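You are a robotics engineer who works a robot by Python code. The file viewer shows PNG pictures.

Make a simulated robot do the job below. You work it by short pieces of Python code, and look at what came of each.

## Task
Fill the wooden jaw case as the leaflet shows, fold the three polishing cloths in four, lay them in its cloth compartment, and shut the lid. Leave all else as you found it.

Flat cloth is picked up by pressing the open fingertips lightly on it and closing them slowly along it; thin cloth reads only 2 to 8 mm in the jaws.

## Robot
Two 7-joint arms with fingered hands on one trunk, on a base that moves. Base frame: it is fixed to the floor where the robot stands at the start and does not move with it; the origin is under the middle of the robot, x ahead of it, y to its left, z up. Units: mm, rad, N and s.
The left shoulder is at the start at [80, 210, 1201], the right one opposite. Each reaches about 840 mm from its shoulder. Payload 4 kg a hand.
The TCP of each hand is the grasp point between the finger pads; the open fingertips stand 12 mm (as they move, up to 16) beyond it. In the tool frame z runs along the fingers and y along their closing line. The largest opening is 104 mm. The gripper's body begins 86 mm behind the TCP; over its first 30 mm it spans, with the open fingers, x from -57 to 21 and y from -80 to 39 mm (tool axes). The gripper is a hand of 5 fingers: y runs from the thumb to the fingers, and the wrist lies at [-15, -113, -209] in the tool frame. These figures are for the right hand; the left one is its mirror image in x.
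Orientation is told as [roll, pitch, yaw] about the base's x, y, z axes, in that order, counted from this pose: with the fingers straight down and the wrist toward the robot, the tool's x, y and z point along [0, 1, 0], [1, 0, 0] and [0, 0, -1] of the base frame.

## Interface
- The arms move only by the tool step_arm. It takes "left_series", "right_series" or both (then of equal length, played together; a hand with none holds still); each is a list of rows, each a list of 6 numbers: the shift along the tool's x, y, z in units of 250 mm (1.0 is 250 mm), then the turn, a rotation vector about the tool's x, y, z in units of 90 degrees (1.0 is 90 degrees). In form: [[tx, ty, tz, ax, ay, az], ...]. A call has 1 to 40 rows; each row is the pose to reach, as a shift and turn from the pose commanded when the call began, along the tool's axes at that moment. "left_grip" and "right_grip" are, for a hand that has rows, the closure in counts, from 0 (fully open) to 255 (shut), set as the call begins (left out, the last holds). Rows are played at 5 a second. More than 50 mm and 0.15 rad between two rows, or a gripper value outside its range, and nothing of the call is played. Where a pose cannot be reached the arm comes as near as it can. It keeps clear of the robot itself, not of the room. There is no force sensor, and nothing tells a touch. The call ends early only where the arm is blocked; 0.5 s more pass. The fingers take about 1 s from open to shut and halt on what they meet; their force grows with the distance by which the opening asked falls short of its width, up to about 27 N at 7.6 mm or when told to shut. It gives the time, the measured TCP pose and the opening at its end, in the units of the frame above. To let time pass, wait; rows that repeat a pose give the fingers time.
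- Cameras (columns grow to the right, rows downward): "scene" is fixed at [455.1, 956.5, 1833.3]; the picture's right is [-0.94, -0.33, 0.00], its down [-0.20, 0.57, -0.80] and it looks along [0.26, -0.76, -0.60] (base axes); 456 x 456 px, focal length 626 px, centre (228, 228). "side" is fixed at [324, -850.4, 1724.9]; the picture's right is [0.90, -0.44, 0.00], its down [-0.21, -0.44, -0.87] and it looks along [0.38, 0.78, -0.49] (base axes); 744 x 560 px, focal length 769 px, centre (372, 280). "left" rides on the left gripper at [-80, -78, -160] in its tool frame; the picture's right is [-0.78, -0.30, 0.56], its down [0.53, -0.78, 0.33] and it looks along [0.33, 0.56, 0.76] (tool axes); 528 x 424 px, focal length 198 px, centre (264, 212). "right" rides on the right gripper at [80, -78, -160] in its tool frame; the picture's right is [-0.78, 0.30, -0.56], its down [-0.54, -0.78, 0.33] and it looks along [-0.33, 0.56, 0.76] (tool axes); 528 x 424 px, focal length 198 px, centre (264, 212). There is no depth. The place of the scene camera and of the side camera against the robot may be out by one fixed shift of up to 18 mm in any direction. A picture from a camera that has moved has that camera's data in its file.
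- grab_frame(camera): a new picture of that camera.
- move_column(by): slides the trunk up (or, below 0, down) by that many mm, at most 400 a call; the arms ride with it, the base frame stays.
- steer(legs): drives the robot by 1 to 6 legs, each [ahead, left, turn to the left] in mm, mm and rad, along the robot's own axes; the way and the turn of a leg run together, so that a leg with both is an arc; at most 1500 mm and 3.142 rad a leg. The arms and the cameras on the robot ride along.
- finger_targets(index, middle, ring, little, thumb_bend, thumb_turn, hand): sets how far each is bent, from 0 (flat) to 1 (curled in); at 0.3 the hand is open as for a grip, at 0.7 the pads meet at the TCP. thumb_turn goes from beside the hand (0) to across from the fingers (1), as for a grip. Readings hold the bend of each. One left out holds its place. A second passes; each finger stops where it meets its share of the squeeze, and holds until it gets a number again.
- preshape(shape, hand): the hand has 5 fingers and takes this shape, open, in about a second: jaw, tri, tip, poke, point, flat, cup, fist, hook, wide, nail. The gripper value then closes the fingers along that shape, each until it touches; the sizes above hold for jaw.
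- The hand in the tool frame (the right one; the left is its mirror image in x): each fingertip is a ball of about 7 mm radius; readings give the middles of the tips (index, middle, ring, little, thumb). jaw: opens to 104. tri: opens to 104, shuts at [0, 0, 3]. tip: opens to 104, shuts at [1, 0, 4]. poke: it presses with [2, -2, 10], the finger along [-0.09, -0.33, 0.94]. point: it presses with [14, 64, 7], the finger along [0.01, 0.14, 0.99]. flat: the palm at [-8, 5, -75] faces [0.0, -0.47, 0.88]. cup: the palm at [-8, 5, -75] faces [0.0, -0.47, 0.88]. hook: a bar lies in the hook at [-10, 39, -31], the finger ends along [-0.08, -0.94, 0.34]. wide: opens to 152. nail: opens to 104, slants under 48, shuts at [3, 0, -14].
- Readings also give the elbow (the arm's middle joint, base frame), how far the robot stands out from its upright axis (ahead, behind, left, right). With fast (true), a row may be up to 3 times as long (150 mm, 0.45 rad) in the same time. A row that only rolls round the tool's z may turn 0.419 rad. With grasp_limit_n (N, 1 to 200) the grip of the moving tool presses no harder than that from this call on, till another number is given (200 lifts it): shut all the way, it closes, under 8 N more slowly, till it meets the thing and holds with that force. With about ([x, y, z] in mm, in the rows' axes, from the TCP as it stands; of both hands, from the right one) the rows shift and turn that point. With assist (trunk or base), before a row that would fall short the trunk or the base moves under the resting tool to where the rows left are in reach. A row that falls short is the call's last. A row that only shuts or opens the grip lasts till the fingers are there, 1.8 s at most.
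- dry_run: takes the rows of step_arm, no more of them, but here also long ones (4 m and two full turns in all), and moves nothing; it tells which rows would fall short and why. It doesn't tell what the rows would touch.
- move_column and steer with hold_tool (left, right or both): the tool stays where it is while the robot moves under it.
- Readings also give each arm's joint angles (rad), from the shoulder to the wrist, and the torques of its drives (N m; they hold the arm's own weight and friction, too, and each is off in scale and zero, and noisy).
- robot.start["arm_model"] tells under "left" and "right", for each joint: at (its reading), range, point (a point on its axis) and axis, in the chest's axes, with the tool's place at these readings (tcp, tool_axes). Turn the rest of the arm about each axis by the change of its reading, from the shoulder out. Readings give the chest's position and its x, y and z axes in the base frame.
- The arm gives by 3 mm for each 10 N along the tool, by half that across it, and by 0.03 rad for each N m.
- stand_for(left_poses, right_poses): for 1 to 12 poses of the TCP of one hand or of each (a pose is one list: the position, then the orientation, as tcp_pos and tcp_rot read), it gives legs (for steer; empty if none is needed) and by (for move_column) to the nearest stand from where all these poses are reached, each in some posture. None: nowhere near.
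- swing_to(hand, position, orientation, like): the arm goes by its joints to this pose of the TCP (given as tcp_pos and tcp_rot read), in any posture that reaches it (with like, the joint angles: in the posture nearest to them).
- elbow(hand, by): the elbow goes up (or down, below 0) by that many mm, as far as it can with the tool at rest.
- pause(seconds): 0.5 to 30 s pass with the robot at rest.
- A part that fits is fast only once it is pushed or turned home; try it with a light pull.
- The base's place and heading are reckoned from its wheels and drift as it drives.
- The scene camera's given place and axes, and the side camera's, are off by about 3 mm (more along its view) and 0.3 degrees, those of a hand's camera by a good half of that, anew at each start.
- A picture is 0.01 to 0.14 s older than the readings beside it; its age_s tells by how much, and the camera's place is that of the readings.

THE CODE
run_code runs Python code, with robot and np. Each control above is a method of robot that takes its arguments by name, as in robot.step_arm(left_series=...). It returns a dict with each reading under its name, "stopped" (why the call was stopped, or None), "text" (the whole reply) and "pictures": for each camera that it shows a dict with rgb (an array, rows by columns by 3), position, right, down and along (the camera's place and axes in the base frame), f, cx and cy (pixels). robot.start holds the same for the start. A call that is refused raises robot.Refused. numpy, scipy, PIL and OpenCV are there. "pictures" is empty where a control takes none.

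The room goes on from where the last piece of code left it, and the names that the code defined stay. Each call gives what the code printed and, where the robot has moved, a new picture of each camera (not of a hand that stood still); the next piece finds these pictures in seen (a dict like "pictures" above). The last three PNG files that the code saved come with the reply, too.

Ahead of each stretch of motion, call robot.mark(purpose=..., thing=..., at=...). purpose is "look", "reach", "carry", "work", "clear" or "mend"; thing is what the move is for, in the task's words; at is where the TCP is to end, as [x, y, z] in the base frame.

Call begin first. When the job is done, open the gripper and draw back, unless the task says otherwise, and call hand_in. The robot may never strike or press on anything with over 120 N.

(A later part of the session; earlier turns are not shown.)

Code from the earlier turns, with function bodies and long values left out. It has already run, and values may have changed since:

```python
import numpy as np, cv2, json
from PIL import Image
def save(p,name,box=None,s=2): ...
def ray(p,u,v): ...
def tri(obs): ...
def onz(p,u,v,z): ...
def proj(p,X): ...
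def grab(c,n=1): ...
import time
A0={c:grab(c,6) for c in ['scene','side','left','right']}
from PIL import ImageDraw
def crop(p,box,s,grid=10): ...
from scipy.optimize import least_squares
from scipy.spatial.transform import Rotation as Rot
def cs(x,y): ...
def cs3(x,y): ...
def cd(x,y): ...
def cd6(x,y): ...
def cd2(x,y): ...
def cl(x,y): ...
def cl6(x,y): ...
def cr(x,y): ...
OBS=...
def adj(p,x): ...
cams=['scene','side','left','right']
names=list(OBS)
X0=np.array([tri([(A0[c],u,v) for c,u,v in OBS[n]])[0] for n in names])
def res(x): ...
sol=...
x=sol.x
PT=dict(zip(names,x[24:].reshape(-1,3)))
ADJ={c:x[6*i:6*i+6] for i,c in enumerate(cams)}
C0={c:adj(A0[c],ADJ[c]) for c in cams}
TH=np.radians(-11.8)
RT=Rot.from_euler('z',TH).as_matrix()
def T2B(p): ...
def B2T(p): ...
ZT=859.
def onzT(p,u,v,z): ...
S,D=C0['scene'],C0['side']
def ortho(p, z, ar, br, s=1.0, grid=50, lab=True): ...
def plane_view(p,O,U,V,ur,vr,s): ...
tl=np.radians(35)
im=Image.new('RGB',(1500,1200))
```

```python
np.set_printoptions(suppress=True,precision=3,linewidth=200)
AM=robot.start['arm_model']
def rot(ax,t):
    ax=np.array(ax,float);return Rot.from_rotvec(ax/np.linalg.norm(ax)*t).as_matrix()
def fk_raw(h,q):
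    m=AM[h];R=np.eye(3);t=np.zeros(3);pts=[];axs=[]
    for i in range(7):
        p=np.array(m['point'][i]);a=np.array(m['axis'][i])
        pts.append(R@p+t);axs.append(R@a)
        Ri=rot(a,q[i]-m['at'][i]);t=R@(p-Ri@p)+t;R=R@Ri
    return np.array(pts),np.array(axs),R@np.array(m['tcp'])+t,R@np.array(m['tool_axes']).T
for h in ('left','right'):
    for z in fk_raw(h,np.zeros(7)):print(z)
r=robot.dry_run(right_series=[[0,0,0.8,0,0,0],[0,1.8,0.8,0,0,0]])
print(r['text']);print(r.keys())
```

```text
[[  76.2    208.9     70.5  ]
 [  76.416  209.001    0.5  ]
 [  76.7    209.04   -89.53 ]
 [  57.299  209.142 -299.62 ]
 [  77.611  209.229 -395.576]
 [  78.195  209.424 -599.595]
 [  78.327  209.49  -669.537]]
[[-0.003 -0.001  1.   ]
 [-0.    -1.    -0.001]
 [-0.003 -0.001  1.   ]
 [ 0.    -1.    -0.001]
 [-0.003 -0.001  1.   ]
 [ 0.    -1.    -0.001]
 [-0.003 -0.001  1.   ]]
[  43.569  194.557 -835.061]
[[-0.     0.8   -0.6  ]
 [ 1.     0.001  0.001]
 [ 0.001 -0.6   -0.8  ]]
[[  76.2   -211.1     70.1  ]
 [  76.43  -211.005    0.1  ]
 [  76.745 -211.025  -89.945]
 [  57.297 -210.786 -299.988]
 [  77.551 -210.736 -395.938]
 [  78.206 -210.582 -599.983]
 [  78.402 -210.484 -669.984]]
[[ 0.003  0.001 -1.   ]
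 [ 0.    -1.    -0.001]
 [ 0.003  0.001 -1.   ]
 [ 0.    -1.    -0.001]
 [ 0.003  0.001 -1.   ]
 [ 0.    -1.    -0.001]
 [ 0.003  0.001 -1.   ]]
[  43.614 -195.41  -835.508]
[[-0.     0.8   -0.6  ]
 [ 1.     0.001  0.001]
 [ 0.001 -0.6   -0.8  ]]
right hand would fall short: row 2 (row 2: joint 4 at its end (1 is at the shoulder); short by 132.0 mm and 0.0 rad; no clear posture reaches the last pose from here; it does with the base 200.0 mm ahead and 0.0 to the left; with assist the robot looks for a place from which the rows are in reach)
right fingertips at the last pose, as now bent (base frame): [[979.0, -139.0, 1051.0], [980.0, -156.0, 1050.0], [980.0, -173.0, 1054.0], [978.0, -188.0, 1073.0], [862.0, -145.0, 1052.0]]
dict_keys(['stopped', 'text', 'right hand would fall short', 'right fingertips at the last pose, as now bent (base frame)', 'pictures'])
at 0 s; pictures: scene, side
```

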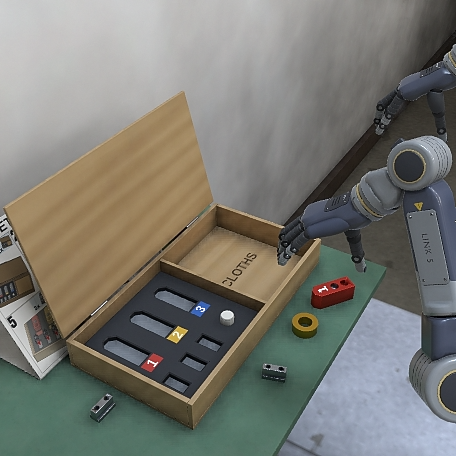

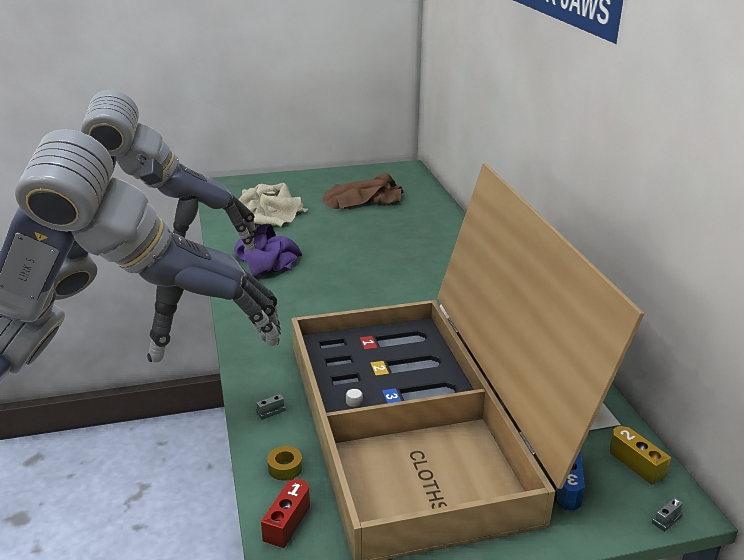

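```python
lib=r'''
import numpy as np
from scipy.spatial.transform import Rotation as Rot
def Rz(t):c,s=np.cos(t),np.sin(t);return np.array([[c,-s,0],[s,c,0],[0,0,1.]])
def Ry(t):c,s=np.cos(t),np.sin(t);return np.array([[c,0,s],[0,1.,0],[-s,0,c]])
def Rx(t):c,s=np.cos(t),np.sin(t);return np.array([[1.,0,0],[0,c,-s],[0,s,c]])
RD=np.array([[0,1,0],[1,0,0],[0,0,-1.]]).T
R0T=np.array([[0,1,0],[0.7982,0,-0.6024],[-0.6024,0,-0.7982]]).T
LO=np.array([-1.8675,-1.15192,-2.56563,0.03491,-2.86234,-2.00713,-3.00197]);HI=np.array([1.8675,2.16421,2.56563,2.56563,2.86234,2.00713,3.00197])
SG={'left':1,'right':-1}
def SH(h):return np.array([80.,210.*SG[h],0])
def WT(h):return np.array([15.*SG[h],-113.5,-209.3])
def fk(h,q):
    R3=Rz(SG[h]*q[0])@Ry(-q[1])@Rz(q[2]);E=SH(h)+R3@[-20,0,-300];R4=R3@Ry(-q[3]);W=E+R4@[20,0,-300]
    R5=R4@Rz(q[4]);R=R5@Ry(-q[5])@Rz(q[6])@R0T
    return W-R@WT(h),R,E,W,R5[:,1],R3[:,1]
def zyz(M):
    out=[]
    b=np.arccos(np.clip(M[2,2],-1,1))
    for s in(1,-1):
        a=np.arctan2(s*M[1,2],s*M[0,2]);c=np.arctan2(s*M[2,1],-s*M[2,0]);out.append((a,-s*b,c))
    return out
def ik(h,p,R,sws=np.radians(np.arange(-150,151,10))):
    W=p+R@WT(h)-SH(h);d=np.linalg.norm(W);L=np.hypot(20,300)
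    if d>2*L-1:return []
    q4=2*np.arccos(d/2/L)+2*np.arctan2(20,300)
    w=np.array([-20,0,-300])+Ry(-q4)@[20,0,-300];w/=d;n=W/d
    e0=np.array([-20,0,-300.]);e0-=w*(e0@w);e0/=np.linalg.norm(e0)
    dn=np.array([0,0,-1.])+n*n[2];dn/=np.linalg.norm(dn)+1e-9;sd=np.cross(n,dn)*SG[h]
    out=[]
    for sw in sws:
        e=dn*np.cos(sw)+sd*np.sin(sw)
        R3=np.stack([n,e,np.cross(n,e)],1)@np.stack([w,e0,np.cross(w,e0)],1).T
        M=(R3@Ry(-q4)).T@R@R0T.T
        for a in zyz(R3):
            for b in zyz(M):
                q=np.array([SG[h]*a[0],a[1],a[2],q4,*b]);m=np.min(np.minimum(q-LO,HI-q))
                if m>-0.02:out.append((m,sw,q))
    return out
def ori(psi,tx=0,ty=0):
    # yaw of tool y (deg), then lean about tool y (ty), then about tool x (tx)
    return Rz(np.radians(psi))@RD@Ry(np.radians(ty))@Rx(np.radians(tx))
def handsph(h,op=60,fing=True):
    m=-SG[h];g=op/2+7;s=[]
    if fing:
        for x in(6,-11):s+=[(x,g,3,8),(x,g*.8+13,-22,9),(x,g*.45+23,-50,10)]
        s+=[(0,-g,2,8),(0,-g*.8-10,-25,10),(0,-g*.5-24,-55,12),(0,-45,-85,16)]
        s+=[(-28,g*.45+23,-50,10),(-46,g*.45+20,-55,10),(-30,10,-25,12),(-46,10,-35,12)]
    for x in(6,-17,-40):s+=[(x,20,-82,17),(x,-5,-100,18),(x,-28,-112,20)]
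    s+=[(-15,-55,-133,42),(-15,-72,-155,45),(-15,-92,-182,48),(84,-84,-168,27),(50,-80,-162,22)]
    s=np.array(s,float);s[:,0]*=m;return s
def armsph(h,q,op=60):
    p,R,E,W,a6,a4=fk(h,q);S=SH(h);s=handsph(h,op)
    P=[np.c_[p+s[:,:3]@R.T,s[:,3]]]
    P.append([[*(W+a6*k),46] for k in(-22,0,22)])
    P.append([[*(W+(E-W)*t),52] for t in(.2,.4,.6,.8)]+[[*E,68]]+[[*(E+(S-E)*t),58] for t in(.25,.5,.75)])
    return np.vstack(P)
def sbox(P,lo,hi):
    lo=np.array(lo,float);hi=np.array(hi,float);d=np.abs(P-(lo+hi)/2)-(hi-lo)/2
    return np.linalg.norm(np.maximum(d,0),axis=-1)+np.minimum(d.max(-1),0)
ENV={'lid':np.radians(16)}
def envd(P):
    o={}
    o['table']=sbox(P,[500,-116,829],[1200,1440,859]);o['wall']=1206-P[:,0];o['wall2']=1446-P[:,1]
    o['case']=np.min([sbox(P,[646,-49.5,859],[656,493,929]),sbox(P,[926,-49.5,859],[936,493,929]),sbox(P,[646,483,859],[936,493,929]),sbox(P,[646,-49.5,859],[936,-39.5,929]),sbox(P,[646,194,859],[936,203,926]),sbox(P,[646,200,859],[936,493,893]),sbox(P,[646,-49,859],[936,493,869])],0)
    Q=(P-[939,0,931])@Ry(ENV['lid']);o['lid']=sbox(Q,[0,-49.5,0],[10,493,292])
    Q=(P-[964,0,859])@Ry(np.radians(35));o['leaf']=np.maximum(sbox(Q,[0,130,0],[200,553,315]),P[:,0]-1156)
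    return o
def clear(sp,skip=()):
    o=envd(sp[:,:3]);b=min(((np.min(v-sp[:,3]),k,int(np.argmin(v-sp[:,3]))) for k,v in o.items() if k not in skip));return round(float(b[0]),1),b[1],b[2]
def solve(h,stand,pT,RTl,op=60,sws=np.radians(np.arange(-150,151,10)),skip=()):
    a,b,hd,z=stand;Rs=Rz(np.radians(hd));o=np.array([a,b,z]);out=[]
    for m,sw,q in ik(h,Rs.T@(np.array(pT)-o),Rs.T@RTl,sws):
        sp=armsph(h,q,op)
        body=np.min(sbox(sp[:-2,:3],[-130,-130,-700],[110,130,150])-sp[:-2,3])
        sp[:,:3]=sp[:,:3]@Rs.T+o
        out.append((m,np.degrees(sw),q,clear(sp[16:],skip),body))
    return out
'''
open('lib.py','w').write(lib);exec(lib)
for h in('left','right'):
    q=robot.start[h+'_joint angles'];f=fk(h,q);print(f[0]+[0,0,1202],f[2]+[0,0,1202],robot.start[h+'_tcp_pos'],robot.start[h+'_elbow']);print(f[1])
    print([(round(m,2),round(np.degrees(sw)),q.round(2)) for m,sw,q in ik(h,f[0],f[1])][:20])
ims=[]
for c in('scene','side'):
    im=crop(C0[c],(228,0,456,456) if c=='scene' else (0,60,330,420),3,0);d=ImageDraw.Draw(im);off=np.array((228,0) if c=='scene' else (0,60))
    for h in('left','right'):
        sp=armsph(h,robot.start[h+'_joint angles'],104);sp[:,2]+=1202
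        for s in sp:
            uv=(proj(C0[c],s[:3])-off)*3;r=s[3]*C0[c]['f']/((s[:3]-C0[c]['position'])@C0[c]['along'])*3
            d.ellipse([uv[0]-r,uv[1]-r,uv[0]+r,uv[1]+r],outline=(255,0,0) if h=='left' else (0,255,255))
    im.save(c+'.png')
```

```text
[ 556.495  192.457 1188.552] [ 345.787  338.693 1145.472] [559.7, 193.5, 1186.2] [347.0, 341.4, 1147.8]
[[ 0.001  1.     0.   ]
 [ 1.    -0.001  0.001]
 [ 0.001  0.    -1.   ]]
[(np.float64(0.04), -110, array([-1.2 ,  2.12,  1.33,  1.76, -1.78, -1.27, -0.86])), (np.float64(0.04), -110, array([-1.2 ,  2.12,  1.33,  1.76,  1.36,  1.27,  2.28])), (np.float64(0.19), -100, array([-1.14,  1.97,  1.25,  1.76, -1.62, -1.38, -0.87])), (np.float64(0.19), -100, array([-1.14,  1.97,  1.25,  1.76,  1.52,  1.38,  2.27])), (np.float64(0.33), -90, array([-1.08,  1.83,  1.17,  1.76, -1.46, -1.49, -0.86])), (np.float64(0.33), -90, array([-1.08,  1.83,  1.17,  1.76,  1.69,  1.49,  2.28])), (np.float64(0.41), -80, array([-1.01,  1.69,  1.08,  1.76, -1.3 , -1.59, -0.84])), (np.float64(0.41), -80, array([-1.01,  1.69,  1.08,  1.76,  1.84,  1.59,  2.3 ])), (np.float64(0.31), -70, array([-0.94,  1.56,  0.99,  1.76, -1.14, -1.7 , -0.81])), (np.float64(0.31), -70, array([-0.94,  1.56,  0.99,  1.76,  2.  ,  1.7 ,  2.34])), (np.float64(0.21), -60, array([-0.85,  1.44,  0.89,  1.76, -0.98, -1.8 , -0.75])), (np.float64(0.21), -60, array([-0.85,  1.44,  0.89,  1.76,  2.16,  1.8 ,  2.39])), (np.float64(0.11), -50, array([-0.74,  1.33,  0.77,  1.76, -0.82, -1.89, -0.68])), (np.float64(0.11), -50, array([-0.74,  1.33,  0.77,  1.76,  2.32,  1.89,  2.46])), (np.float64(0.03), -40, array([-0.63,  1.23,  0.64,  1.76, -0.66, -1.98, -0.59])), (np.float64(0.03), -40, array([-0.63,  1.23,  0.64,  1.76,  2.48,  1.98,  2.55])), (np.float64(0.03), 40, array([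 0.61,  1.23, -0.64,  1.76,  0.65, -1.98,  0.59])), (np.float64(0.03), 40, array([ 0.61,  1.23, -0.64,  1.76, -2.49,  1.98, -2.55])), (np.float64(0.11), 50, array([ 0.73,  1.33, -0.77,  1.76,  0.81, -1.9 ,  0.69])), (np.float64(0.11), 50, array([ 0.73,  1.33, -0.77,  1.76, -2.33,  1.9 , -2.46]))]
[  84.234  179.703 1255.477] [ 291.607    0.838 1236.204] [472.5, -144.2, 1253.8] [271.6, 18.7, 1236.2]
[[-0.997 -0.078  0.001]
 [-0.078  0.997  0.001]
 [-0.001  0.001 -1.   ]]
[(np.float64(-0.01), 50, array([-0.73,  1.48,  0.6 ,  1.89, -1.12, -2.02, -0.78])), (np.float64(-0.01), 50, array([-0.73,  1.48,  0.6 ,  1.89,  2.02,  2.02,  2.36])), (np.float64(0.1), 60, array([-0.6 ,  1.57,  0.7 ,  1.89, -1.29, -1.91, -0.82])), (np.float64(0.1), 60, array([-0.6 ,  1.57,  0.7 ,  1.89,  1.85,  1.91,  2.32])), (np.float64(0.22), 70, array([-0.49,  1.68,  0.78,  1.89, -1.45, -1.79, -0.83])), (np.float64(0.22), 70, array([-0.49,  1.68,  0.78,  1.89,  1.69,  1.79,  2.31])), (np.float64(0.33), 80, array([-0.38,  1.79,  0.85,  1.89, -1.61, -1.67, -0.83])), (np.float64(0.33), 80, array([-0.38,  1.79,  0.85,  1.89,  1.54,  1.67,  2.31])), (np.float64(0.25), 90, array([-0.27,  1.91,  0.91,  1.89, -1.76, -1.55, -0.82])), (np.float64(0.25), 90, array([-0.27,  1.91,  0.91,  1.89,  1.38,  1.55,  2.33])), (np.float64(0.13), 100, array([-0.17,  2.03,  0.96,  1.89, -1.91, -1.44, -0.79])), (np.float64(0.13), 100, array([-0.17,  2.03,  0.96,  1.89,  1.23,  1.44,  2.36])), (np.float64(0.0), 110, array([-0.06,  2.16,  1.  ,  1.89, -2.07, -1.32, -0.74])), (np.float64(0.0), 110, array([-0.06,  2.16,  1.  ,  1.89,  1.07,  1.32,  2.4 ]))]
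at 0 s; pictures: scene.png, side.png
```

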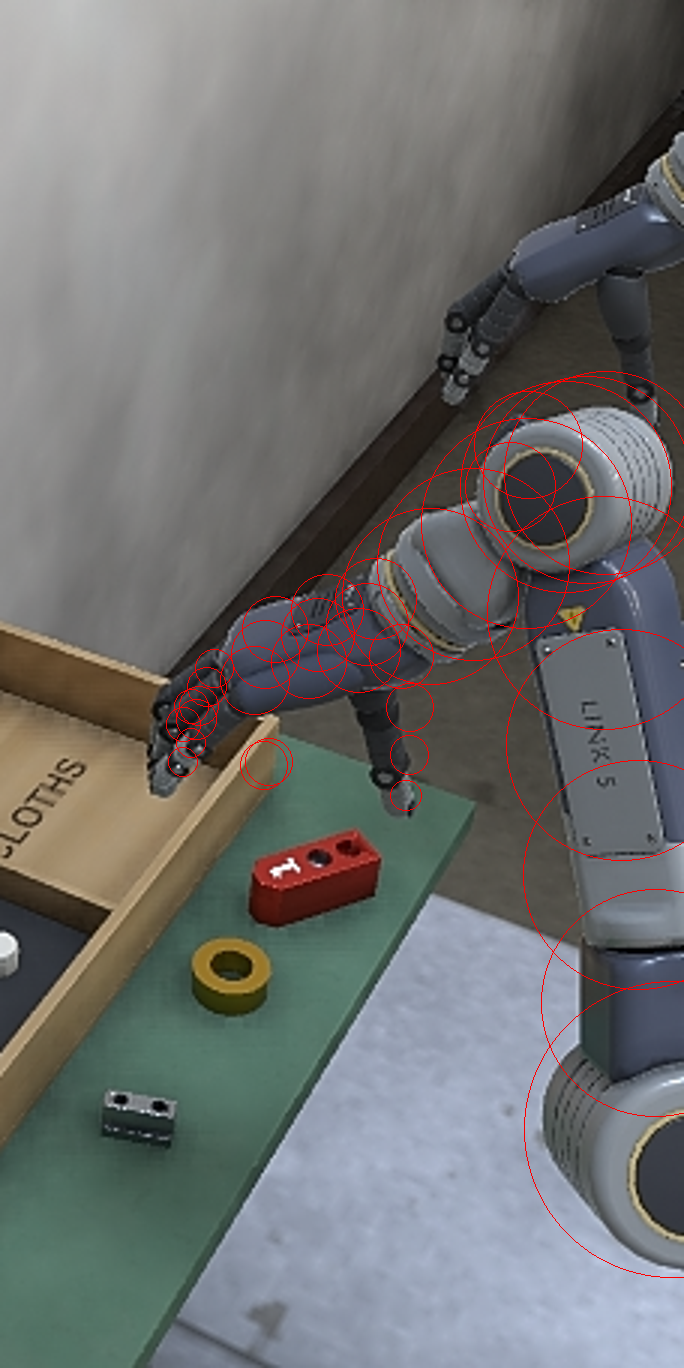

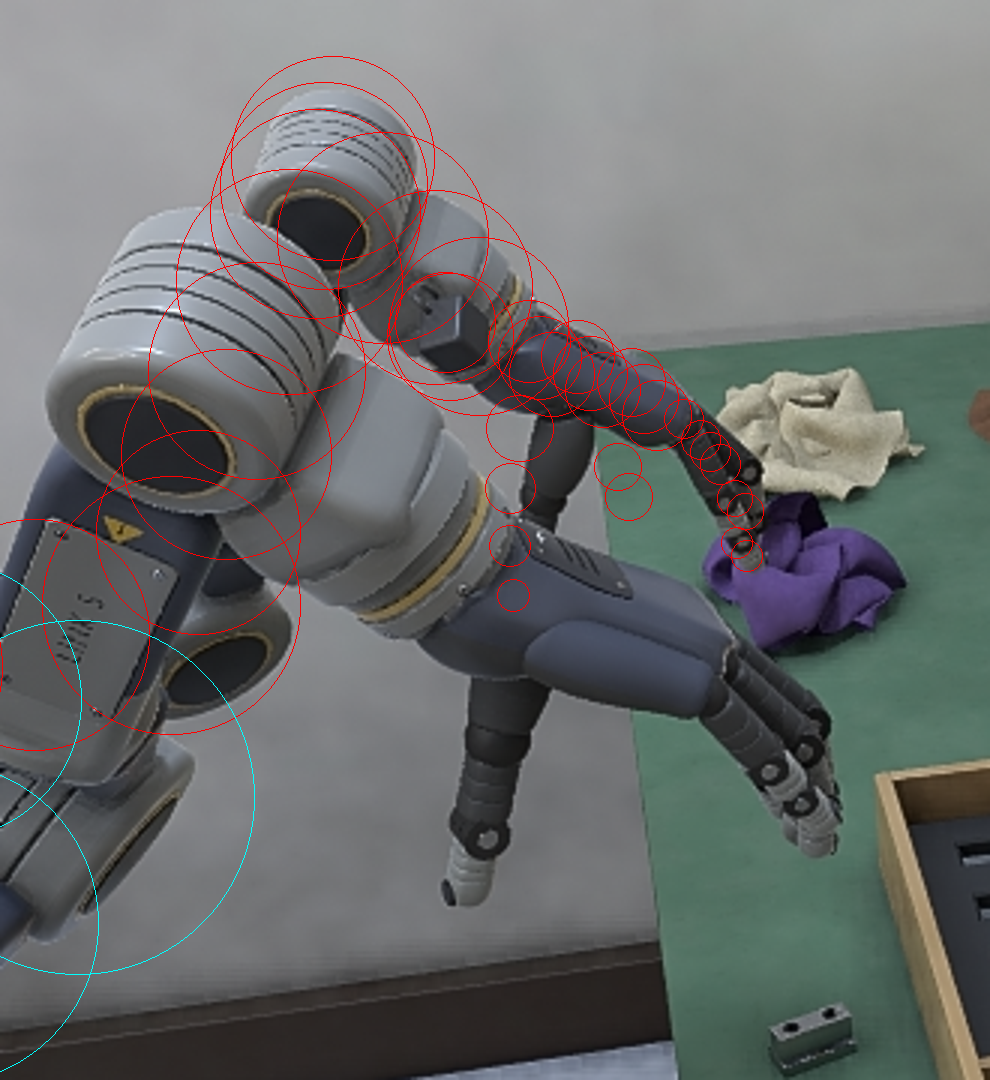

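```python
lib=lib.replace("R3=Rz(SG[h]*q[0])@Ry(-q[1])@Rz(q[2])","g=SG[h];R3=Rz(g*q[0])@Ry(-q[1])@Rz(g*q[2])").replace("R5=R4@Rz(q[4]);R=R5@Ry(-q[5])@Rz(q[6])@R0T","R5=R4@Rz(g*q[4]);R=R5@Ry(-q[5])@Rz(g*q[6])@R0T")
lib=lib.replace("q=np.array([SG[h]*a[0],a[1],a[2],q4,*b])","g=SG[h];q=np.array([g*a[0],a[1],g*a[2],q4,g*b[0],b[1],g*b[2]])")
lib=lib.replace("(-15,-55,-133,42),(-15,-72,-155,45),(-15,-92,-182,48),(84,-84,-168,27),(50,-80,-162,22)","(-15,-55,-133,36),(-15,-72,-155,38),(-15,-92,-182,40),(84,-84,-168,24),(50,-80,-162,18)").replace("(W+a6*k),46] for k in(-22,0,22)","(W+a6*k),40] for k in(-17,0,17)").replace("(E-W)*t),52]","(E-W)*t),45]").replace("[[*E,68]]","[[*E,60]]").replace("(S-E)*t),58]","(S-E)*t),52]")
lib=lib.replace("sd=np.cross(n,dn)*SG[h]","sd=np.cross(n,dn)*SG[h]")
open('lib.py','w').write(lib);exec(lib)
for h in('left','right'):
    q=robot.start[h+'_joint angles'];f=fk(h,q);print(f[0]+[0,0,1202],f[2]+[0,0,1202],robot.start[h+'_tcp_pos'],robot.start[h+'_elbow'])
# hand-only clearance for grasp families
def handclear(h,p,R,op,skip=()):
    s=handsph(h,op);s=np.vstack([s,[*WT(h),52]]);return clear(np.c_[p+s[:,:3]@R.T,s[:,3]],skip)
JAW={'red':(np.array([570.2,52.7]),54.5),'yel':(np.array([1129.5,41.]),105),'blue':(np.array([1001,16.]),-112)}
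POCK={'red':[849,428.6],'yel':[849,342.9],'blue':[849,257.2]}
for n in('yel','blue'):
  c,nose=JAW[n]
  for h in('left','right'):
    for side in(90,-90):
      row=[]
      for ty in(-50,-40,-30,-20,-10,0,10,20,30,40,50):
        a=handclear(h,np.r_[c,888],ori(nose+side,0,ty),56);b=handclear(h,np.r_[POCK[n],911],ori(side,0,ty),48)
        if min(a[0],b[0])>-5:row.append((ty,a,b))
      print(n,h,side);[print('   ',r) for r in row]
```

```text
[ 556.495  192.457 1188.552] [ 345.787  338.693 1145.472] [559.7, 193.5, 1186.2] [347.0, 341.4, 1147.8]
[ 468.253 -145.722 1255.51 ] [ 273.889   17.238 1236.204] [472.5, -144.2, 1253.8] [271.6, 18.7, 1236.2]
yel left 90
yel left -90
    (30, (5.3, 'lid', 28), (4.4, 'case', 0))
    (40, (14.8, 'table', 0), (3.8, 'case', 0))
    (50, (14.5, 'table', 0), (3.5, 'case', 0))
yel right 90
yel right -90
    (20, (0.7, 'lid', 28), (3.4, 'case', 3))
    (30, (12.9, 'table', 3), (1.9, 'case', 3))
    (40, (11.6, 'table', 3), (0.6, 'case', 3))
blue left 90
blue left -90
blue right 90
blue right -90
    (0, (1.0, 'lid', 2), (7.0, 'case', 0))
    (10, (4.1, 'lid', 2), (5.1, 'case', 3))
    (20, (7.5, 'lid', 2), (3.4, 'case', 3))
    (30, (-4.6, 'leaf', 28), (1.9, 'case', 3))
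at 0 s; pictures: none, as the robot has not moved
```

```python
def best(h,stand,p,R,op=56,step=15):
    so=solve(h,stand,p,R,op,np.radians(np.arange(-30,136,step)))
    so=[(min(s[0]*200,s[3][0]+20,s[4]),s) for s in so if s[2][1]>0.1]
    return max(so,key=lambda t:t[0]) if so else (-99,None)
TG={'blueP':(np.r_[JAW['blue'][0],888],ori(158,0,10)),'yelP':(np.r_[JAW['yel'][0],888],ori(15,0,33)),
 'nutC_a':(np.array([1111,-75,875]),ori(114)),'nutC_b':(np.array([1111,-75,875]),ori(-66)),
 'blueQ':(np.r_[POCK['blue'],911],ori(-90,0,10)),'yelQ':(np.r_[POCK['yel'],911],ori(-90,0,33)),
 'nutQ+':(np.array([716,327,900]),ori(90)),'nutQ-':(np.array([716,327,900]),ori(-90))}
def standok(a,b):
    dt=sbox(np.array([[a,b,840.]]),[500,-116,829],[1200,1440,859])[0]
    return dt>=200 and np.hypot(a-550,b+66)>360 and a<860
t=time.time();R_=[]
for a in range(200,901,100):
  for b in range(-550,101,100):
    if not standok(a,b):continue
    for hd in(0,30,60,90,120):
        z=1300
        o=[max(best('right',(a,b,hd,z),*v)[0],-99) for v in TG.values()]
        ol=[best('left',(a,b,hd,z),*TG[k])[0] for k in('yelP','nutC_a','nutC_b','yelQ','nutQ+','nutQ-')]
        R_.append((a,b,hd,o,ol))
        if max(o[:4]+ol[:3])>0:print(a,b,hd,np.round(o),np.round(ol))
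print(list(TG),time.time()-t)
```

```text
400 -450 90 [-99.  37. -99. -99. -99. -99. -99. -99.] [-99 -99 -99 -99 -99 -99]
500 -550 0 [-99 -99 -99 -99 -99 -99 -99 -99] [ 10. -99. -99. -99.  41. -99.]
500 -550 90 [-99.  34.  22. -99. -99. -99. -99. -99.] [-99 -99 -99 -99 -99 -99]
500 -450 0 [-99 -99 -99 -99 -99 -99 -99 -99] [ 26. -99. -99. -99.  17. -99.]
500 -450 60 [-99.  34.  23. -99. -99. -99. -99. -99.] [-99 -99 -99 -99 -99 -99]
500 -450 90 [-99.  31.  29.  42. -99. -99. -99. -99.] [-99 -99 -99 -99 -99 -99]
500 -450 120 [-99.  -7.  10.  -2. -99. -99.  94. -99.] [-99 -99 -99 -99 -99 -99]
600 -550 0 [-99 -99 -99 -99 -99 -99 -99 -99] [ 17.  39.  40. -99.   1. -99.]
600 -550 30 [-99 -99 -99 -99 -99 -99 -99 -99] [  8. -99. -99. -99.  96. -99.]
600 -550 60 [-99.  21.  22. -99. -99. -99. -99. -99.] [-99 -99 -99 -99 -99 -99]
600 -550 90 [-99.  46.  36.  30. -99. -99. -99. -99.] [-99 -99 -99 -99 -99 -99]
600 -550 120 [ 35.  14.  33.  29. -99. -99. -99. -99.] [-99 -99 -99 -99 -99 -99]
600 -450 0 [-99 -99 -99 -99 -99 -99 -99 -99] [-10.  36.  30. -99.  28. -99.]
600 -450 60 [-99.  48.  35.  32. -99. -99. -99. -99.] [-99. -99. -99. -99. 122. -99.]
600 -450 90 [ 46.   9.  33.  17. -99. -99. -99. -99.] [-99 -99 -99 -99 -99 -99]
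600 -450 120 [  3.  -1.  34. -17. -99. -99.  76. -99.] [-99 -99 -99 -99 -99 -99]
700 -550 0 [-99 -99 -99 -99 -99 -99 -99 -99] [-12.  36.  30. -99.  -3. -99.]
700 -550 30 [-99 -99 -99 -99 -99 -99 -99 -99] [ -6.  38.  37. -99.  81. -99.]
700 -550 60 [-99.  40.  31. -99. -99. -99. -99. -99.] [-99 -99 -99 -99 -99 -99]
700 -550 90 [ 24.  19.   2.  22. -99. -99. -99. -99.] [-99 -99 -99 -99 -99 -99]
700 -550 120 [ 23.   2.  43.  16. -99. -99. -99. -99.] [-99 -99 -99 -99 -99 -99]
700 -450 0 [-99 -99 -99 -99 -99 -99 -99 -99] [ -7.  21.   5. -99.  30. -99.]
700 -450 30 [-99.  23.  30. -99. -99. -99. -99. -99.] [-14.  34.   7. -99.  37. -99.]
700 -450 60 [ 20.  16.  10.  27. -99. -99. -99. -99.] [-10. -99. -99. -99. 120. -99.]
700 -450 90 [ 40.   2. -20.  14. -99. -99. -99. -99.] [-99 -99 -99 -99 -99 -99]
700 -450 120 [-99.   4.   6.  11. -99. -99.  77. -99.] [-99 -99 -99 -99 -99 -99]
800 -550 0 [-99 -99 -99 -99 -99 -99 -99 -99] [  6.  35.  -7. -99. -99. -99.]
800 -550 30 [-99. -99.   8. -99. -99. -99. -99. -99.] [ -9.  36.  25. -99.  50. -99.]
800 -550 60 [-99.  22.   6. -99. -99. -99. -99. -99.] [ -8.  39. -99. -99. -99. -99.]
800 -550 90 [ 13.  -3. -51.   7. -99. -99. -99. -99.] [-99 -99 -99 -99 -99 -99]
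800 -550 120 [ 38. -36.  10.  -4. -99. -99. -99. -99.] [-99 -99 -99 -99 -99 -99]
800 -450 0 [-99 -99 -99 -99 -99 -99 -99 -99] [  1.  22. -12. -99.  18. -99.]
800 -450 30 [-99.   9.  15. -99. -99. -99. -99. -99.] [ -7.  23. -14. -99.  37. -99.]
800 -450 60 [  9.  -6. -11.   6. -99. -99. -99. -99.] [ -6.  40.  -0. -99. 117. -99.]
800 -450 90 [ 20. -74. -69. -46. -99. -99. -99. -99.] [ -9. -99. -99. -99. -99. -99.]
800 -350 0 [-99.  17.   7. -99. -99. -99. -99. -99.] [ -6.  22.  -7. -99. -27. -99.]
800 -350 30 [ 12.   4.  -2.   9. -99. -99. -99. -99.] [ -9.  14.  -9. -99.  19. -99.]
800 -350 60 [ 41.   5.   8. -48. -99. -99. -99. -99.] [-17.  31.  -7. -99. 100. -99.]
800 -350 90 [-70. -99. -45. -67. -99. -99.  40. -99.] [-15.  21. -99. -99. 118. -99.]
['blueP', 'yelP', 'nutC_a', 'nutC_b', 'blueQ', 'yelQ', 'nutQ+', 'nutQ-'] 5.065608024597168
at 0 s; pictures: none, as the robot has not moved
```

```python
from scipy.optimize import differential_evolution
CAM={}
for h in('left','right'):
    p=A0[h];st_=robot.start
    Rt=Rot.from_euler('xyz',st_[h+'_tcp_rot']).as_matrix()@RD
    CAM[h]=(Rt.T@(p['position']-np.array(st_[h+'_tcp_pos'])),Rt.T@np.stack([p['right'],p['down'],p['along']],1))
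    print(CAM[h])
tl=np.radians(35)
LP=np.array([[964+v*np.sin(tl),552-u,859+v*np.cos(tl)] for v in(70,200) for u in(160,260,365)])
def campix(h,p,R,X):
    c=p+R@CAM[h][0];M=R@CAM[h][1];Y=(X-c)@M
    return np.c_[264+198*Y[:,0]/Y[:,2],212+198*Y[:,1]/Y[:,2]],Y[:,2],c
def visible(h,p,R,X,op=104):
    uv,z,c=campix(h,p,R,X)
    m=np.minimum(np.minimum(uv[:,0],528-uv[:,0]),np.minimum(uv[:,1],424-uv[:,1]));m[z<=0]=-300
    s=handsph(h,op)[:-2];C=p+s[:,:3]@R.T-c;d=X-c;L=np.linalg.norm(d,axis=1);d=d/L[:,None]
    tt=C@d.T;dist=np.sqrt(np.maximum((C**2).sum(1)[:,None]-tt**2,0))-s[:,3:4]
    ang=np.where(tt>0,dist/np.maximum(tt,1)*198,300).min(0)
    return np.minimum(m,ang)
def lookcost(x,stand):
    p=x[:3];R=ori(*x[3:6]);v=visible('right',p,R,LP)
    uv,z,c=campix('right',p,R,LP)
    du=campix('right',p,R,LP+[0,-1,0])[0]-uv;dv=campix('right',p,R,LP+[np.sin(tl),0,np.cos(tl)])[0]-uv
    sv=np.linalg.svd(np.stack([du,dv],-1),compute_uv=False)[:,1]
    lidside=((c-[939,0,931])@Ry(ENV['lid']))[0]
    hc=handclear('right',p,R,104)[0]
    cost=-np.log(np.clip(sv,1e-3,0.5)).mean()+0.02*np.maximum(22-v,0).sum()+0.05*max(0,15-lidside)+0.1*max(0,25-hc)
    if cost>4:return cost+5
    b=best('right',stand,p,R,104,20)[0]
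    return cost+0.04*max(0,40-b)
for stand in[(620,-450,90,1300),(650,-470,90,1400),(680,-470,90,1300)]:
    print(stand,[round(best('right',stand,*TG[k],step=8)[0]) for k in('blueP','yelP','nutC_a','nutC_b')])
    o=differential_evolution(lookcost,[(950,1180),(0,400),(950,1350),(20,200),(-60,60),(-60,60)],args=(stand,),popsize=12,maxiter=60,seed=1,polish=False)
    x=o.x;p=x[:3];R=ori(*x[3:6]);print(o.fun,x.round(),campix('right',p,R,LP)[2],campix('right',p,R,LP)[0].round().tolist(),handclear('right',p,R,104),best('right',stand,p,R,104))
ortho(C0['right'],0,(-400,1300),(-1300,400),0.6,100).save('a.png')
```

```text
(array([ -78.723,  -76.939, -160.323]), array([[-0.775,  0.537,  0.333],
       [-0.299, -0.776,  0.556],
       [ 0.556,  0.331,  0.762]]))
(array([  80.361,  -79.684, -160.981]), array([[-0.774, -0.536, -0.336],
       [ 0.295, -0.776,  0.558],
       [-0.559,  0.333,  0.759]]))
(620, -450, 90, 1300) [48, 8, 22, 14]
1.1511282904570597 [1009.  254. 1208.  193.   26.  -53.] [1051.072   66.449 1251.981] [[147.0, 194.0], [110.0, 160.0], [41.0, 94.0], [155.0, 251.0], [113.0, 229.0], [21.0, 179.0]] (27.4, 'lid', 26) (55.4, (np.float64(0.3070687649941122), np.float64(105.00000000000001), array([ 1.267,  1.857, -1.693,  1.265,  2.455, -0.898, -2.099]), (35.4, 'lid', 1), np.float64(238.6164193450462)))
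(650, -470, 90, 1400) [40, -6, -4, 54]
1.04926876811285 [ 963.  166. 1275.  177.  -16.  -32.] [1075.354   20.713 1346.471] [[138.0, 344.0], [97.0, 329.0], [35.0, 306.0], [159.0, 399.0], [110.0, 391.0], [26.0, 378.0]] (29.8, 'wall', 28) (48.5, (np.float64(0.2774816027295346), np.float64(14.999999999999998), array([ 0.717,  0.922, -0.306,  1.049,  1.326, -1.73 , -1.867]), (28.5, 'lid', 0), np.float64(165.765607899466)))
(680, -470, 90, 1300) [47, 7, -6, 10]
1.063958300573741 [ 967.  207. 1256.  185.   -7.  -28.] [1079.112   75.497 1349.868] [[149.0, 323.0], [111.0, 300.0], [56.0, 267.0], [159.0, 380.0], [109.0, 360.0], [27.0, 328.0]] (28.4, 'lid', 6) (42.1, (np.float64(0.23386007794622898), np.float64(-29.999999999999996), array([ 0.186,  1.423,  0.515,  0.485,  0.377, -1.773, -2.056]), (22.1, 'lid', 10), np.float64(167.74085650015408)))
at 0 s; pictures: a.png
```

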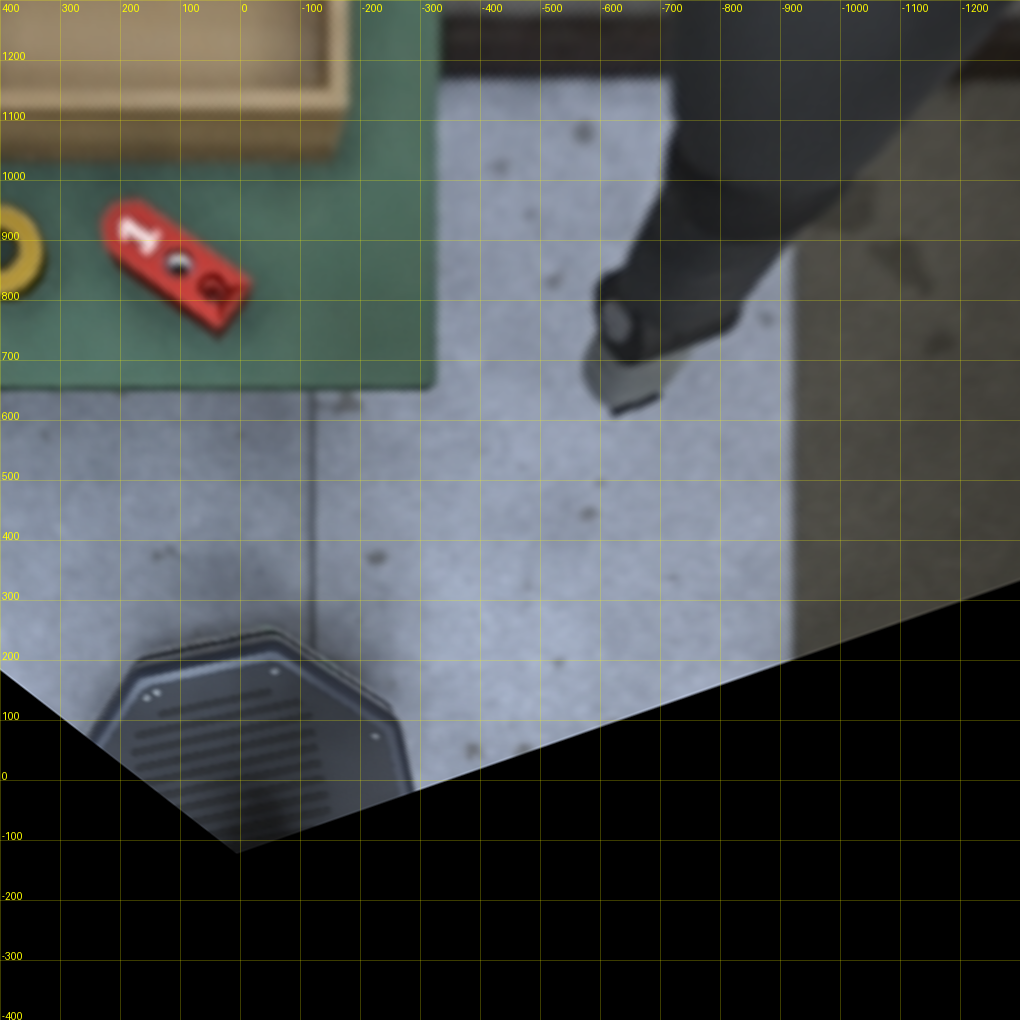

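```python
KEY={'look':(np.array([965,170,1270.]),ori(178,-12,-30)),
'bluePre':(np.r_[JAW['blue'][0]+[60,-20],990],ori(158,0,10)),'blueP':TG['blueP'],'nutC':TG['nutC_a'],'yelP':TG['yelP'],
'stB':(np.array([800,60,900.]),ori(135,0,10)),'stN':(np.array([570,-60,880.]),ori(130))}
def info(h,stand,p,R,op=56):
    so=[s for s in solve(h,stand,p,R,op,np.radians(np.arange(-40,141,10))) if s[2][1]>0.1 and s[0]>0.05 and s[2][5]<0]
    return so
R_=[]
for a in(520,560,600,640,680):
  for b in(-400,-440,-480):
    if not standok(a,b):continue
    for hd in(75,90,105):
      for z in(1300,1370,1440):
        sc=[]
        for k,v in KEY.items():
            so=info('right',(a,b,hd,z),*v)
            sc.append(max([min(s[0]*150,s[3][0]+20,s[4]) for s in so],default=-99))
        R_.append((min(sc),a,b,hd,z,np.round(sc)))
R_.sort(key=lambda t:-t[0])
for r in R_[:12]:print(r)
st1=R_[0][1:5]
for k,v in KEY.items():
    print(k);[print('  ',round(s[1]),round(s[0],2),s[2].round(2),s[3]) for s in info('right',st1,*v)]
```

```text
,  5., 18., 70.]))
(5.300000000000001, 600, -440, 90, 1300, array([30.,  8., 45., 32.,  5., 25., 70.]))
look
   -40 0.27 [ 0.05  1.53  0.68  0.33  0.29 -1.74 -2.09] (37.5, 'lid', 10)
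   -30 0.26 [ 0.1   1.5   0.51  0.33  0.47 -1.74 -2.09] (28.9, 'lid', 10)
   -20 0.26 [ 0.15  1.48  0.34  0.33  0.64 -1.74 -2.09] (25.8, 'lid', 10)
   -10 0.26 [ 0.21  1.46  0.17  0.33  0.82 -1.75 -2.09] (24.7, 'lid', 17)
   0 0.26 [ 0.26  1.46  0.    0.33  1.   -1.75 -2.1 ] (21.5, 'lid', 0)
   10 0.26 [ 0.32  1.46 -0.17  0.33  1.18 -1.75 -2.1 ] (24.1, 'wall', 12)
   20 0.25 [ 0.38  1.48 -0.34  0.33  1.36 -1.75 -2.1 ] (10.1, 'wall', 12)
   30 0.25 [ 0.43  1.5  -0.51  0.33  1.54 -1.76 -2.1 ] (-2.7, 'wall', 12)
   40 0.25 [ 0.48  1.53 -0.68  0.33  1.73 -1.76 -2.1 ] (-13.9, 'wall', 12)
   50 0.24 [ 0.52  1.58 -0.85  0.33  1.9  -1.76 -2.1 ] (-23.1, 'wall', 12)
   60 0.24 [ 0.56  1.62 -1.02  0.33  2.08 -1.77 -2.1 ] (-30.2, 'wall', 12)
   70 0.24 [ 0.58  1.67 -1.19  0.33  2.26 -1.77 -2.1 ] (-34.9, 'wall', 12)
   80 0.24 [ 0.6   1.73 -1.36  0.33  2.43 -1.77 -2.09] (-37.3, 'wall', 12)
   90 0.23 [ 0.61  1.79 -1.53  0.33  2.6  -1.77 -2.09] (-37.1, 'wall', 12)
   100 0.1 [ 0.61  1.85 -1.7   0.33  2.76 -1.78 -2.09] (-34.5, 'wall', 12)
bluePre
   -40 0.07 [-0.02  0.92  0.83  0.85 -0.14 -1.94 -1.88] (-19.6, 'lid', 16)
   -30 0.07 [ 0.07  0.84  0.64  0.85  0.04 -1.94 -1.84] (-1.1, 'lid', 16)
   -20 0.07 [ 0.18  0.78  0.43  0.85  0.22 -1.93 -1.79] (11.3, 'lid', 1)
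   -10 0.09 [ 0.31  0.74  0.22  0.85  0.39 -1.92 -1.75] (23.6, 'lid', 1)
   0 0.1 [ 0.45  0.73  0.    0.85  0.57 -1.9  -1.71] (14.1, 'wall', 12)
   10 0.13 [ 0.59  0.74 -0.22  0.85  0.76 -1.88 -1.67] (-1.9, 'wall', 12)
   20 0.16 [ 0.72  0.78 -0.43  0.85  0.94 -1.85 -1.64] (-17.6, 'wall', 12)
   30 0.19 [ 0.83  0.84 -0.64  0.85  1.13 -1.82 -1.62] (-32.1, 'wall', 12)
   40 0.22 [ 0.92  0.92 -0.83  0.85  1.31 -1.78 -1.61] (-44.5, 'wall', 12)
   50 0.26 [ 0.98  1.   -1.01  0.85  1.5  -1.75 -1.6 ] (-54.7, 'wall', 12)
   60 0.3 [ 1.03  1.1  -1.18  0.85  1.68 -1.71 -1.6 ] (-62.8, 'wall', 12)
   70 0.33 [ 1.06  1.2  -1.34  0.85  1.87 -1.67 -1.61] (-68.7, 'wall', 12)
   80 0.37 [ 1.07  1.3  -1.5   0.85  2.04 -1.64 -1.62] (-72.8, 'wall', 12)
   90 0.4 [ 1.07  1.41 -1.65  0.85  2.22 -1.61 -1.64] (-75.0, 'wall', 12)
   100 0.43 [ 1.05  1.51 -1.8   0.85  2.39 -1.58 -1.67] (-75.5, 'wall', 12)
   110 0.31 [ 1.02  1.61 -1.96  0.85  2.55 -1.55 -1.7 ] (-74.1, 'wall', 12)
   120 0.15 [ 0.97  1.7  -2.11  0.85  2.71 -1.53 -1.73] (-70.9, 'wall', 12)
blueP
   -40 0.3 [-0.16  0.77  0.88  0.77 -0.1  -1.71 -1.88] (-39.2, 'lid', 15)
   -30 0.3 [-0.07  0.69  0.67  0.77  0.06 -1.71 -1.84] (-25.8, 'lid', 15)
   -20 0.3 [ 0.05  0.63  0.46  0.77  0.23 -1.71 -1.81] (-20.0, 'case', 4)
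   -10 0.31 [ 0.19  0.59  0.23  0.77  0.39 -1.7  -1.78] (-21.1, 'table', 4)
   0 0.33 [ 0.34  0.57 -0.    0.77  0.56 -1.68 -1.75] (-21.4, 'table', 4)
   10 0.34 [ 0.5   0.59 -0.23  0.77  0.73 -1.66 -1.72] (-14.7, 'table', 4)
   20 0.37 [ 0.64  0.63 -0.46  0.77  0.9  -1.64 -1.7 ] (-2.4, 'table', 4)
   30 0.39 [ 0.75  0.69 -0.67  0.77  1.08 -1.61 -1.68] (13.4, 'table', 4)
   40 0.42 [ 0.84  0.77 -0.88  0.77  1.26 -1.59 -1.67] (8.6, 'wall', 12)
   50 0.45 [ 0.9   0.86 -1.06  0.77  1.44 -1.56 -1.66] (-4.1, 'wall', 12)
   60 0.48 [ 0.94  0.95 -1.24  0.77  1.63 -1.52 -1.66] (-14.0, 'wall', 12)
   70 0.51 [ 0.95  1.05 -1.41  0.77  1.81 -1.49 -1.67] (-21.6, 'wall', 12)
   80 0.54 [ 0.95  1.15 -1.57  0.77  2.   -1.47 -1.68] (-26.8, 'wall', 12)
   90 0.57 [ 0.94  1.24 -1.72  0.77  2.18 -1.44 -1.69] (-30.0, 'wall', 12)
   100 0.5 [ 0.91  1.34 -1.87  0.77  2.36 -1.41 -1.71] (-31.1, 'wall', 12)
   110 0.33 [ 0.88  1.43 -2.02  0.77  2.53 -1.39 -1.74] (-30.2, 'wall', 12)
   120 0.16 [ 0.83  1.51 -2.17  0.77  2.7  -1.38 -1.77] (-27.2, 'wall', 12)
nutC
   -40 0.31 [-0.32  0.56  1.29  1.45  0.02 -1.7  -1.7 ] (47.7, 'lid', 1)
   -30 0.32 [-0.26  0.4   1.1   1.45  0.15 -1.69 -1.6 ] (36.8, 'table', 4)
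   -20 0.34 [-0.13  0.23  0.84  1.45  0.28 -1.67 -1.5 ] (6.4, 'table', 4)
   20 0.35 [ 1.52  0.23 -0.84  1.45  0.82 -1.47 -1.17] (32.3, 'table', 4)
   30 0.21 [ 1.66  0.4  -1.1   1.45  0.96 -1.4  -1.11] (21.1, 'wall', 12)
   40 0.15 [ 1.71  0.56 -1.29  1.45  1.11 -1.32 -1.06] (10.5, 'wall', 12)
   50 0.13 [ 1.73  0.71 -1.44  1.45  1.26 -1.24 -1.02] (3.3, 'wall', 12)
   60 0.14 [ 1.73  0.85 -1.57  1.45  1.42 -1.16 -1.  ] (-2.3, 'wall', 12)
   70 0.16 [ 1.71  0.99 -1.68  1.45  1.59 -1.08 -0.99] (-6.9, 'wall', 12)
   80 0.19 [ 1.67  1.13 -1.79  1.45  1.77 -1.   -0.99] (-10.5, 'wall', 12)
   90 0.24 [ 1.63  1.26 -1.9   1.45  1.97 -0.92 -1.02] (-13.2, 'wall', 12)
   100 0.3 [ 1.57  1.39 -2.01  1.45  2.18 -0.86 -1.08] (-14.9, 'wall', 12)
   110 0.36 [ 1.5   1.51 -2.12  1.45  2.41 -0.8  -1.18] (-15.4, 'wall', 12)
   120 0.2 [ 1.43  1.63 -2.24  1.45  2.66 -0.76 -1.33] (-14.6, 'wall', 12)
yelP
   -40 1.0 [-0.87  0.51  1.52  1.56 -0.16 -0.98  0.28] (-6.2, 'lid', 11)
   -30 0.99 [-0.88  0.34  1.37  1.56 -0.13 -1.    0.43] (-3.5, 'lid', 11)
   -20 1.0 [-0.85  0.11  1.17  1.56 -0.1  -1.01  0.58] (7.9, 'lid', 10)
   20 0.26 [ 1.61  0.11 -1.17  1.56  0.03 -1.02  1.17] (30.0, 'table', 1)
   30 0.23 [ 1.64  0.34 -1.37  1.56  0.06 -1.02  1.32] (25.7, 'wall', 1)
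   40 0.24 [ 1.63  0.51 -1.52  1.56  0.1  -1.01  1.47] (15.2, 'wall', 1)
   50 0.27 [ 1.6   0.67 -1.63  1.56  0.13 -1.    1.62] (6.4, 'wall', 4)
   60 0.31 [ 1.56  0.82 -1.73  1.56  0.15 -0.98  1.77] (-2.1, 'wall', 4)
   70 0.36 [ 1.51  0.96 -1.82  1.56  0.18 -0.97  1.93] (-10.0, 'wall', 4)
   80 0.41 [ 1.45  1.1  -1.91  1.56  0.2  -0.95  2.08] (-17.1, 'wall', 4)
   90 0.48 [ 1.39  1.23 -2.    1.56  0.22 -0.93  2.24] (-23.3, 'wall', 4)
   100 0.47 [ 1.32  1.36 -2.1   1.56  0.23 -0.91  2.41] (-28.3, 'wall', 4)
   110 0.37 [ 1.24  1.48 -2.2   1.56  0.24 -0.89  2.58] (-31.8, 'wall', 4)
   120 0.25 [ 1.15  1.59 -2.31  1.56  0.24 -0.87  2.75] (-33.7, 'wall', 4)
   130 0.07 [ 1.05  1.69 -2.42  1.56  0.23 -0.85  2.93] (-33.4, 'wall', 4)
stB
   -40 0.38 [-0.98  0.59  1.2   1.4   0.03 -1.63 -1.27] (35.7, 'case', 0)
   -30 0.39 [-0.9   0.45  1.    1.4   0.16 -1.62 -1.17] (15.1, 'case', 0)
   -20 0.41 [-0.74  0.31  0.75  1.4   0.28 -1.6  -1.07] (-13.0, 'case', 3)
   -10 0.44 [-0.47  0.17  0.41  1.4   0.41 -1.57 -0.98] (-19.2, 'case', 5)
   10 0.54 [ 0.37  0.17 -0.41  1.4   0.67 -1.47 -0.82] (-18.1, 'case', 5)
   20 0.6 [ 0.64  0.31 -0.75  1.4   0.8  -1.41 -0.75] (-2.3, 'case', 3)
   30 0.67 [ 0.8   0.45 -1.    1.4   0.94 -1.34 -0.69] (-12.3, 'lid', 12)
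   40 0.74 [ 0.88  0.59 -1.2   1.4   1.09 -1.27 -0.64] (-21.1, 'lid', 12)
   50 0.81 [ 0.91  0.74 -1.36  1.4   1.24 -1.19 -0.6 ] (-27.3, 'lid', 12)
   60 0.89 [ 0.92  0.88 -1.5   1.4   1.4  -1.12 -0.58] (-31.8, 'lid', 12)
   70 0.94 [ 0.91  1.02 -1.63  1.4   1.56 -1.04 -0.57] (-34.0, 'lid', 12)
   80 0.82 [ 0.89  1.16 -1.74  1.4   1.75 -0.97 -0.57] (-32.9, 'lid', 12)
   90 0.71 [ 0.85  1.29 -1.86  1.4   1.94 -0.9  -0.6 ] (-30.6, 'lid', 12)
   100 0.6 [ 0.8   1.42 -1.97  1.4   2.16 -0.83 -0.66] (-27.1, 'lid', 12)
   110 0.46 [ 0.74  1.54 -2.09  1.4   2.4  -0.78 -0.76] (-22.3, 'lid', 12)
   120 0.21 [ 0.67  1.65 -2.21  1.4   2.66 -0.74 -0.91] (-16.0, 'lid', 12)
stN
   20 0.7 [ 0.9   0.19 -1.67  1.87  0.2  -1.3   0.14] (18.6, 'case', 4)
   30 0.7 [ 0.78  0.39 -1.72  1.87  0.25 -1.28  0.28] (20.7, 'case', 4)
   40 0.7 [ 0.69  0.55 -1.76  1.87  0.3  -1.24  0.43] (24.1, 'case', 4)
   50 0.7 [ 0.62  0.71 -1.81  1.87  0.35 -1.2   0.57] (28.9, 'case', 4)
   60 0.7 [ 0.55  0.87 -1.87  1.87  0.39 -1.16  0.72] (33.6, 'case', 1)
   70 0.64 [ 0.48  1.01 -1.93  1.87  0.43 -1.11  0.87] (39.4, 'case', 1)
   80 0.58 [ 0.41  1.16 -1.99  1.87  0.45 -1.07  1.02] (46.6, 'case', 1)
   90 0.51 [ 0.33  1.3  -2.06  1.87  0.47 -1.02  1.18] (54.8, 'case', 1)
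   100 0.43 [ 0.25  1.43 -2.13  1.87  0.48 -0.97  1.34] (64.4, 'case', 1)
   110 0.35 [ 0.16  1.56 -2.22  1.87  0.47 -0.92  1.52] (75.6, 'case', 1)
   120 0.26 [ 0.06  1.68 -2.31  1.87  0.45 -0.88  1.71] (87.1, 'case', 1)
   130 0.15 [-0.05  1.79 -2.42  1.87  0.39 -0.85  1.92] (100.4, 'case', 1)
at 0 s; pictures: none, as the robot has not moved
```

```python
lib=lib.replace("q4=2*np.arccos(d/2/L)+2*np.arctan2(20,300)","q4=2*np.arccos(d/2/L)-2*np.arctan2(20,300)")
open('lib.py','w').write(lib);exec(lib)
for h in('left','right'):
    q=robot.start[h+'_joint angles'];f=fk(h,q)
    print(max(np.abs(fk(h,s[2])[0]-f[0]).max() for s in ik(h,f[0],f[1])),min(np.abs(s[2]-q).max() for s in ik(h,f[0],f[1],np.radians(np.arange(-150,150,1)))))
def score(h,stand,p,R,op=56):
    so=[s for s in solve(h,stand,p,R,op,np.radians(np.arange(-40,141,15))) if s[2][1]>0.1 and s[0]>0.05]
    return max([min(s[0]*150,s[3][0]+20,s[4]) for s in so],default=-99)
R_=[]
for a in range(400,861,50):
  for b in range(-550,-299,50):
    if not standok(a,b):continue
    for hd in(45,60,75,90,105):
      for z in(1250,1350,1440):
        sc=[score('right',(a,b,hd,z),*v) for k,v in KEY.items()]
        R_.append((min(sc[1:]),a,b,hd,z,np.round(sc)))
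R_.sort(key=lambda t:-t[0])
for r in R_[:14]:print(r)
```

```text
0.0007625052419371059 0.00550783209371597
0.0008820752571239154 0.002093432669996398
(-5.5, 600, -450, 105, 1440, array([61., -6., 17., 15., 40., 39., 50.]))
(-5.600000000000001, 650, -450, 105, 1440, array([60., -6., 36., 15., 40., 34., 68.]))
(-7.100000000000001, 550, -450, 105, 1350, array([53., -7., 34., 14., 40., 39., 41.]))
(-7.100000000000001, 650, -450, 90, 1440, array([59., -7., 36., 15., 40., 34., 68.]))
(-7.199999999999999, 550, -450, 90, 1350, array([43., -7., 21., 14., 40., 37., 68.]))
(-7.300000000000001, 700, -500, 105, 1440, array([58., -7., 36., 15., 40., 34., 68.]))
(-7.600000000000001, 700, -450, 90, 1440, array([58., -8., 36., 15., 40., 33., 68.]))
(-7.800000000000001, 750, -500, 105, 1440, array([53., -8., 36., 15., 23., 33., 68.]))
(-7.899999999999999, 600, -450, 105, 1350, array([59., -8., 36., 14., 40., 38., 60.]))
(-7.899999999999999, 700, -400, 75, 1440, array([58., -8., 36., 13., 40., 33., 68.]))
(-8.100000000000001, 550, -450, 105, 1250, array([21., -8., 36., 15., 40., 34., 65.]))
(-8.2, 600, -500, 105, 1350, array([60., -8., 36., 14., 40., 37., 68.]))
(-8.3, 750, -450, 90, 1440, array([58., -8., 36., 10., 40., 33., 68.]))
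(-8.399999999999999, 550, -500, 105, 1250, array([-99.,  -8.,  36.,  13.,  40.,  34.,  68.]))
at 0 s; pictures: none, as the robot has not moved
```

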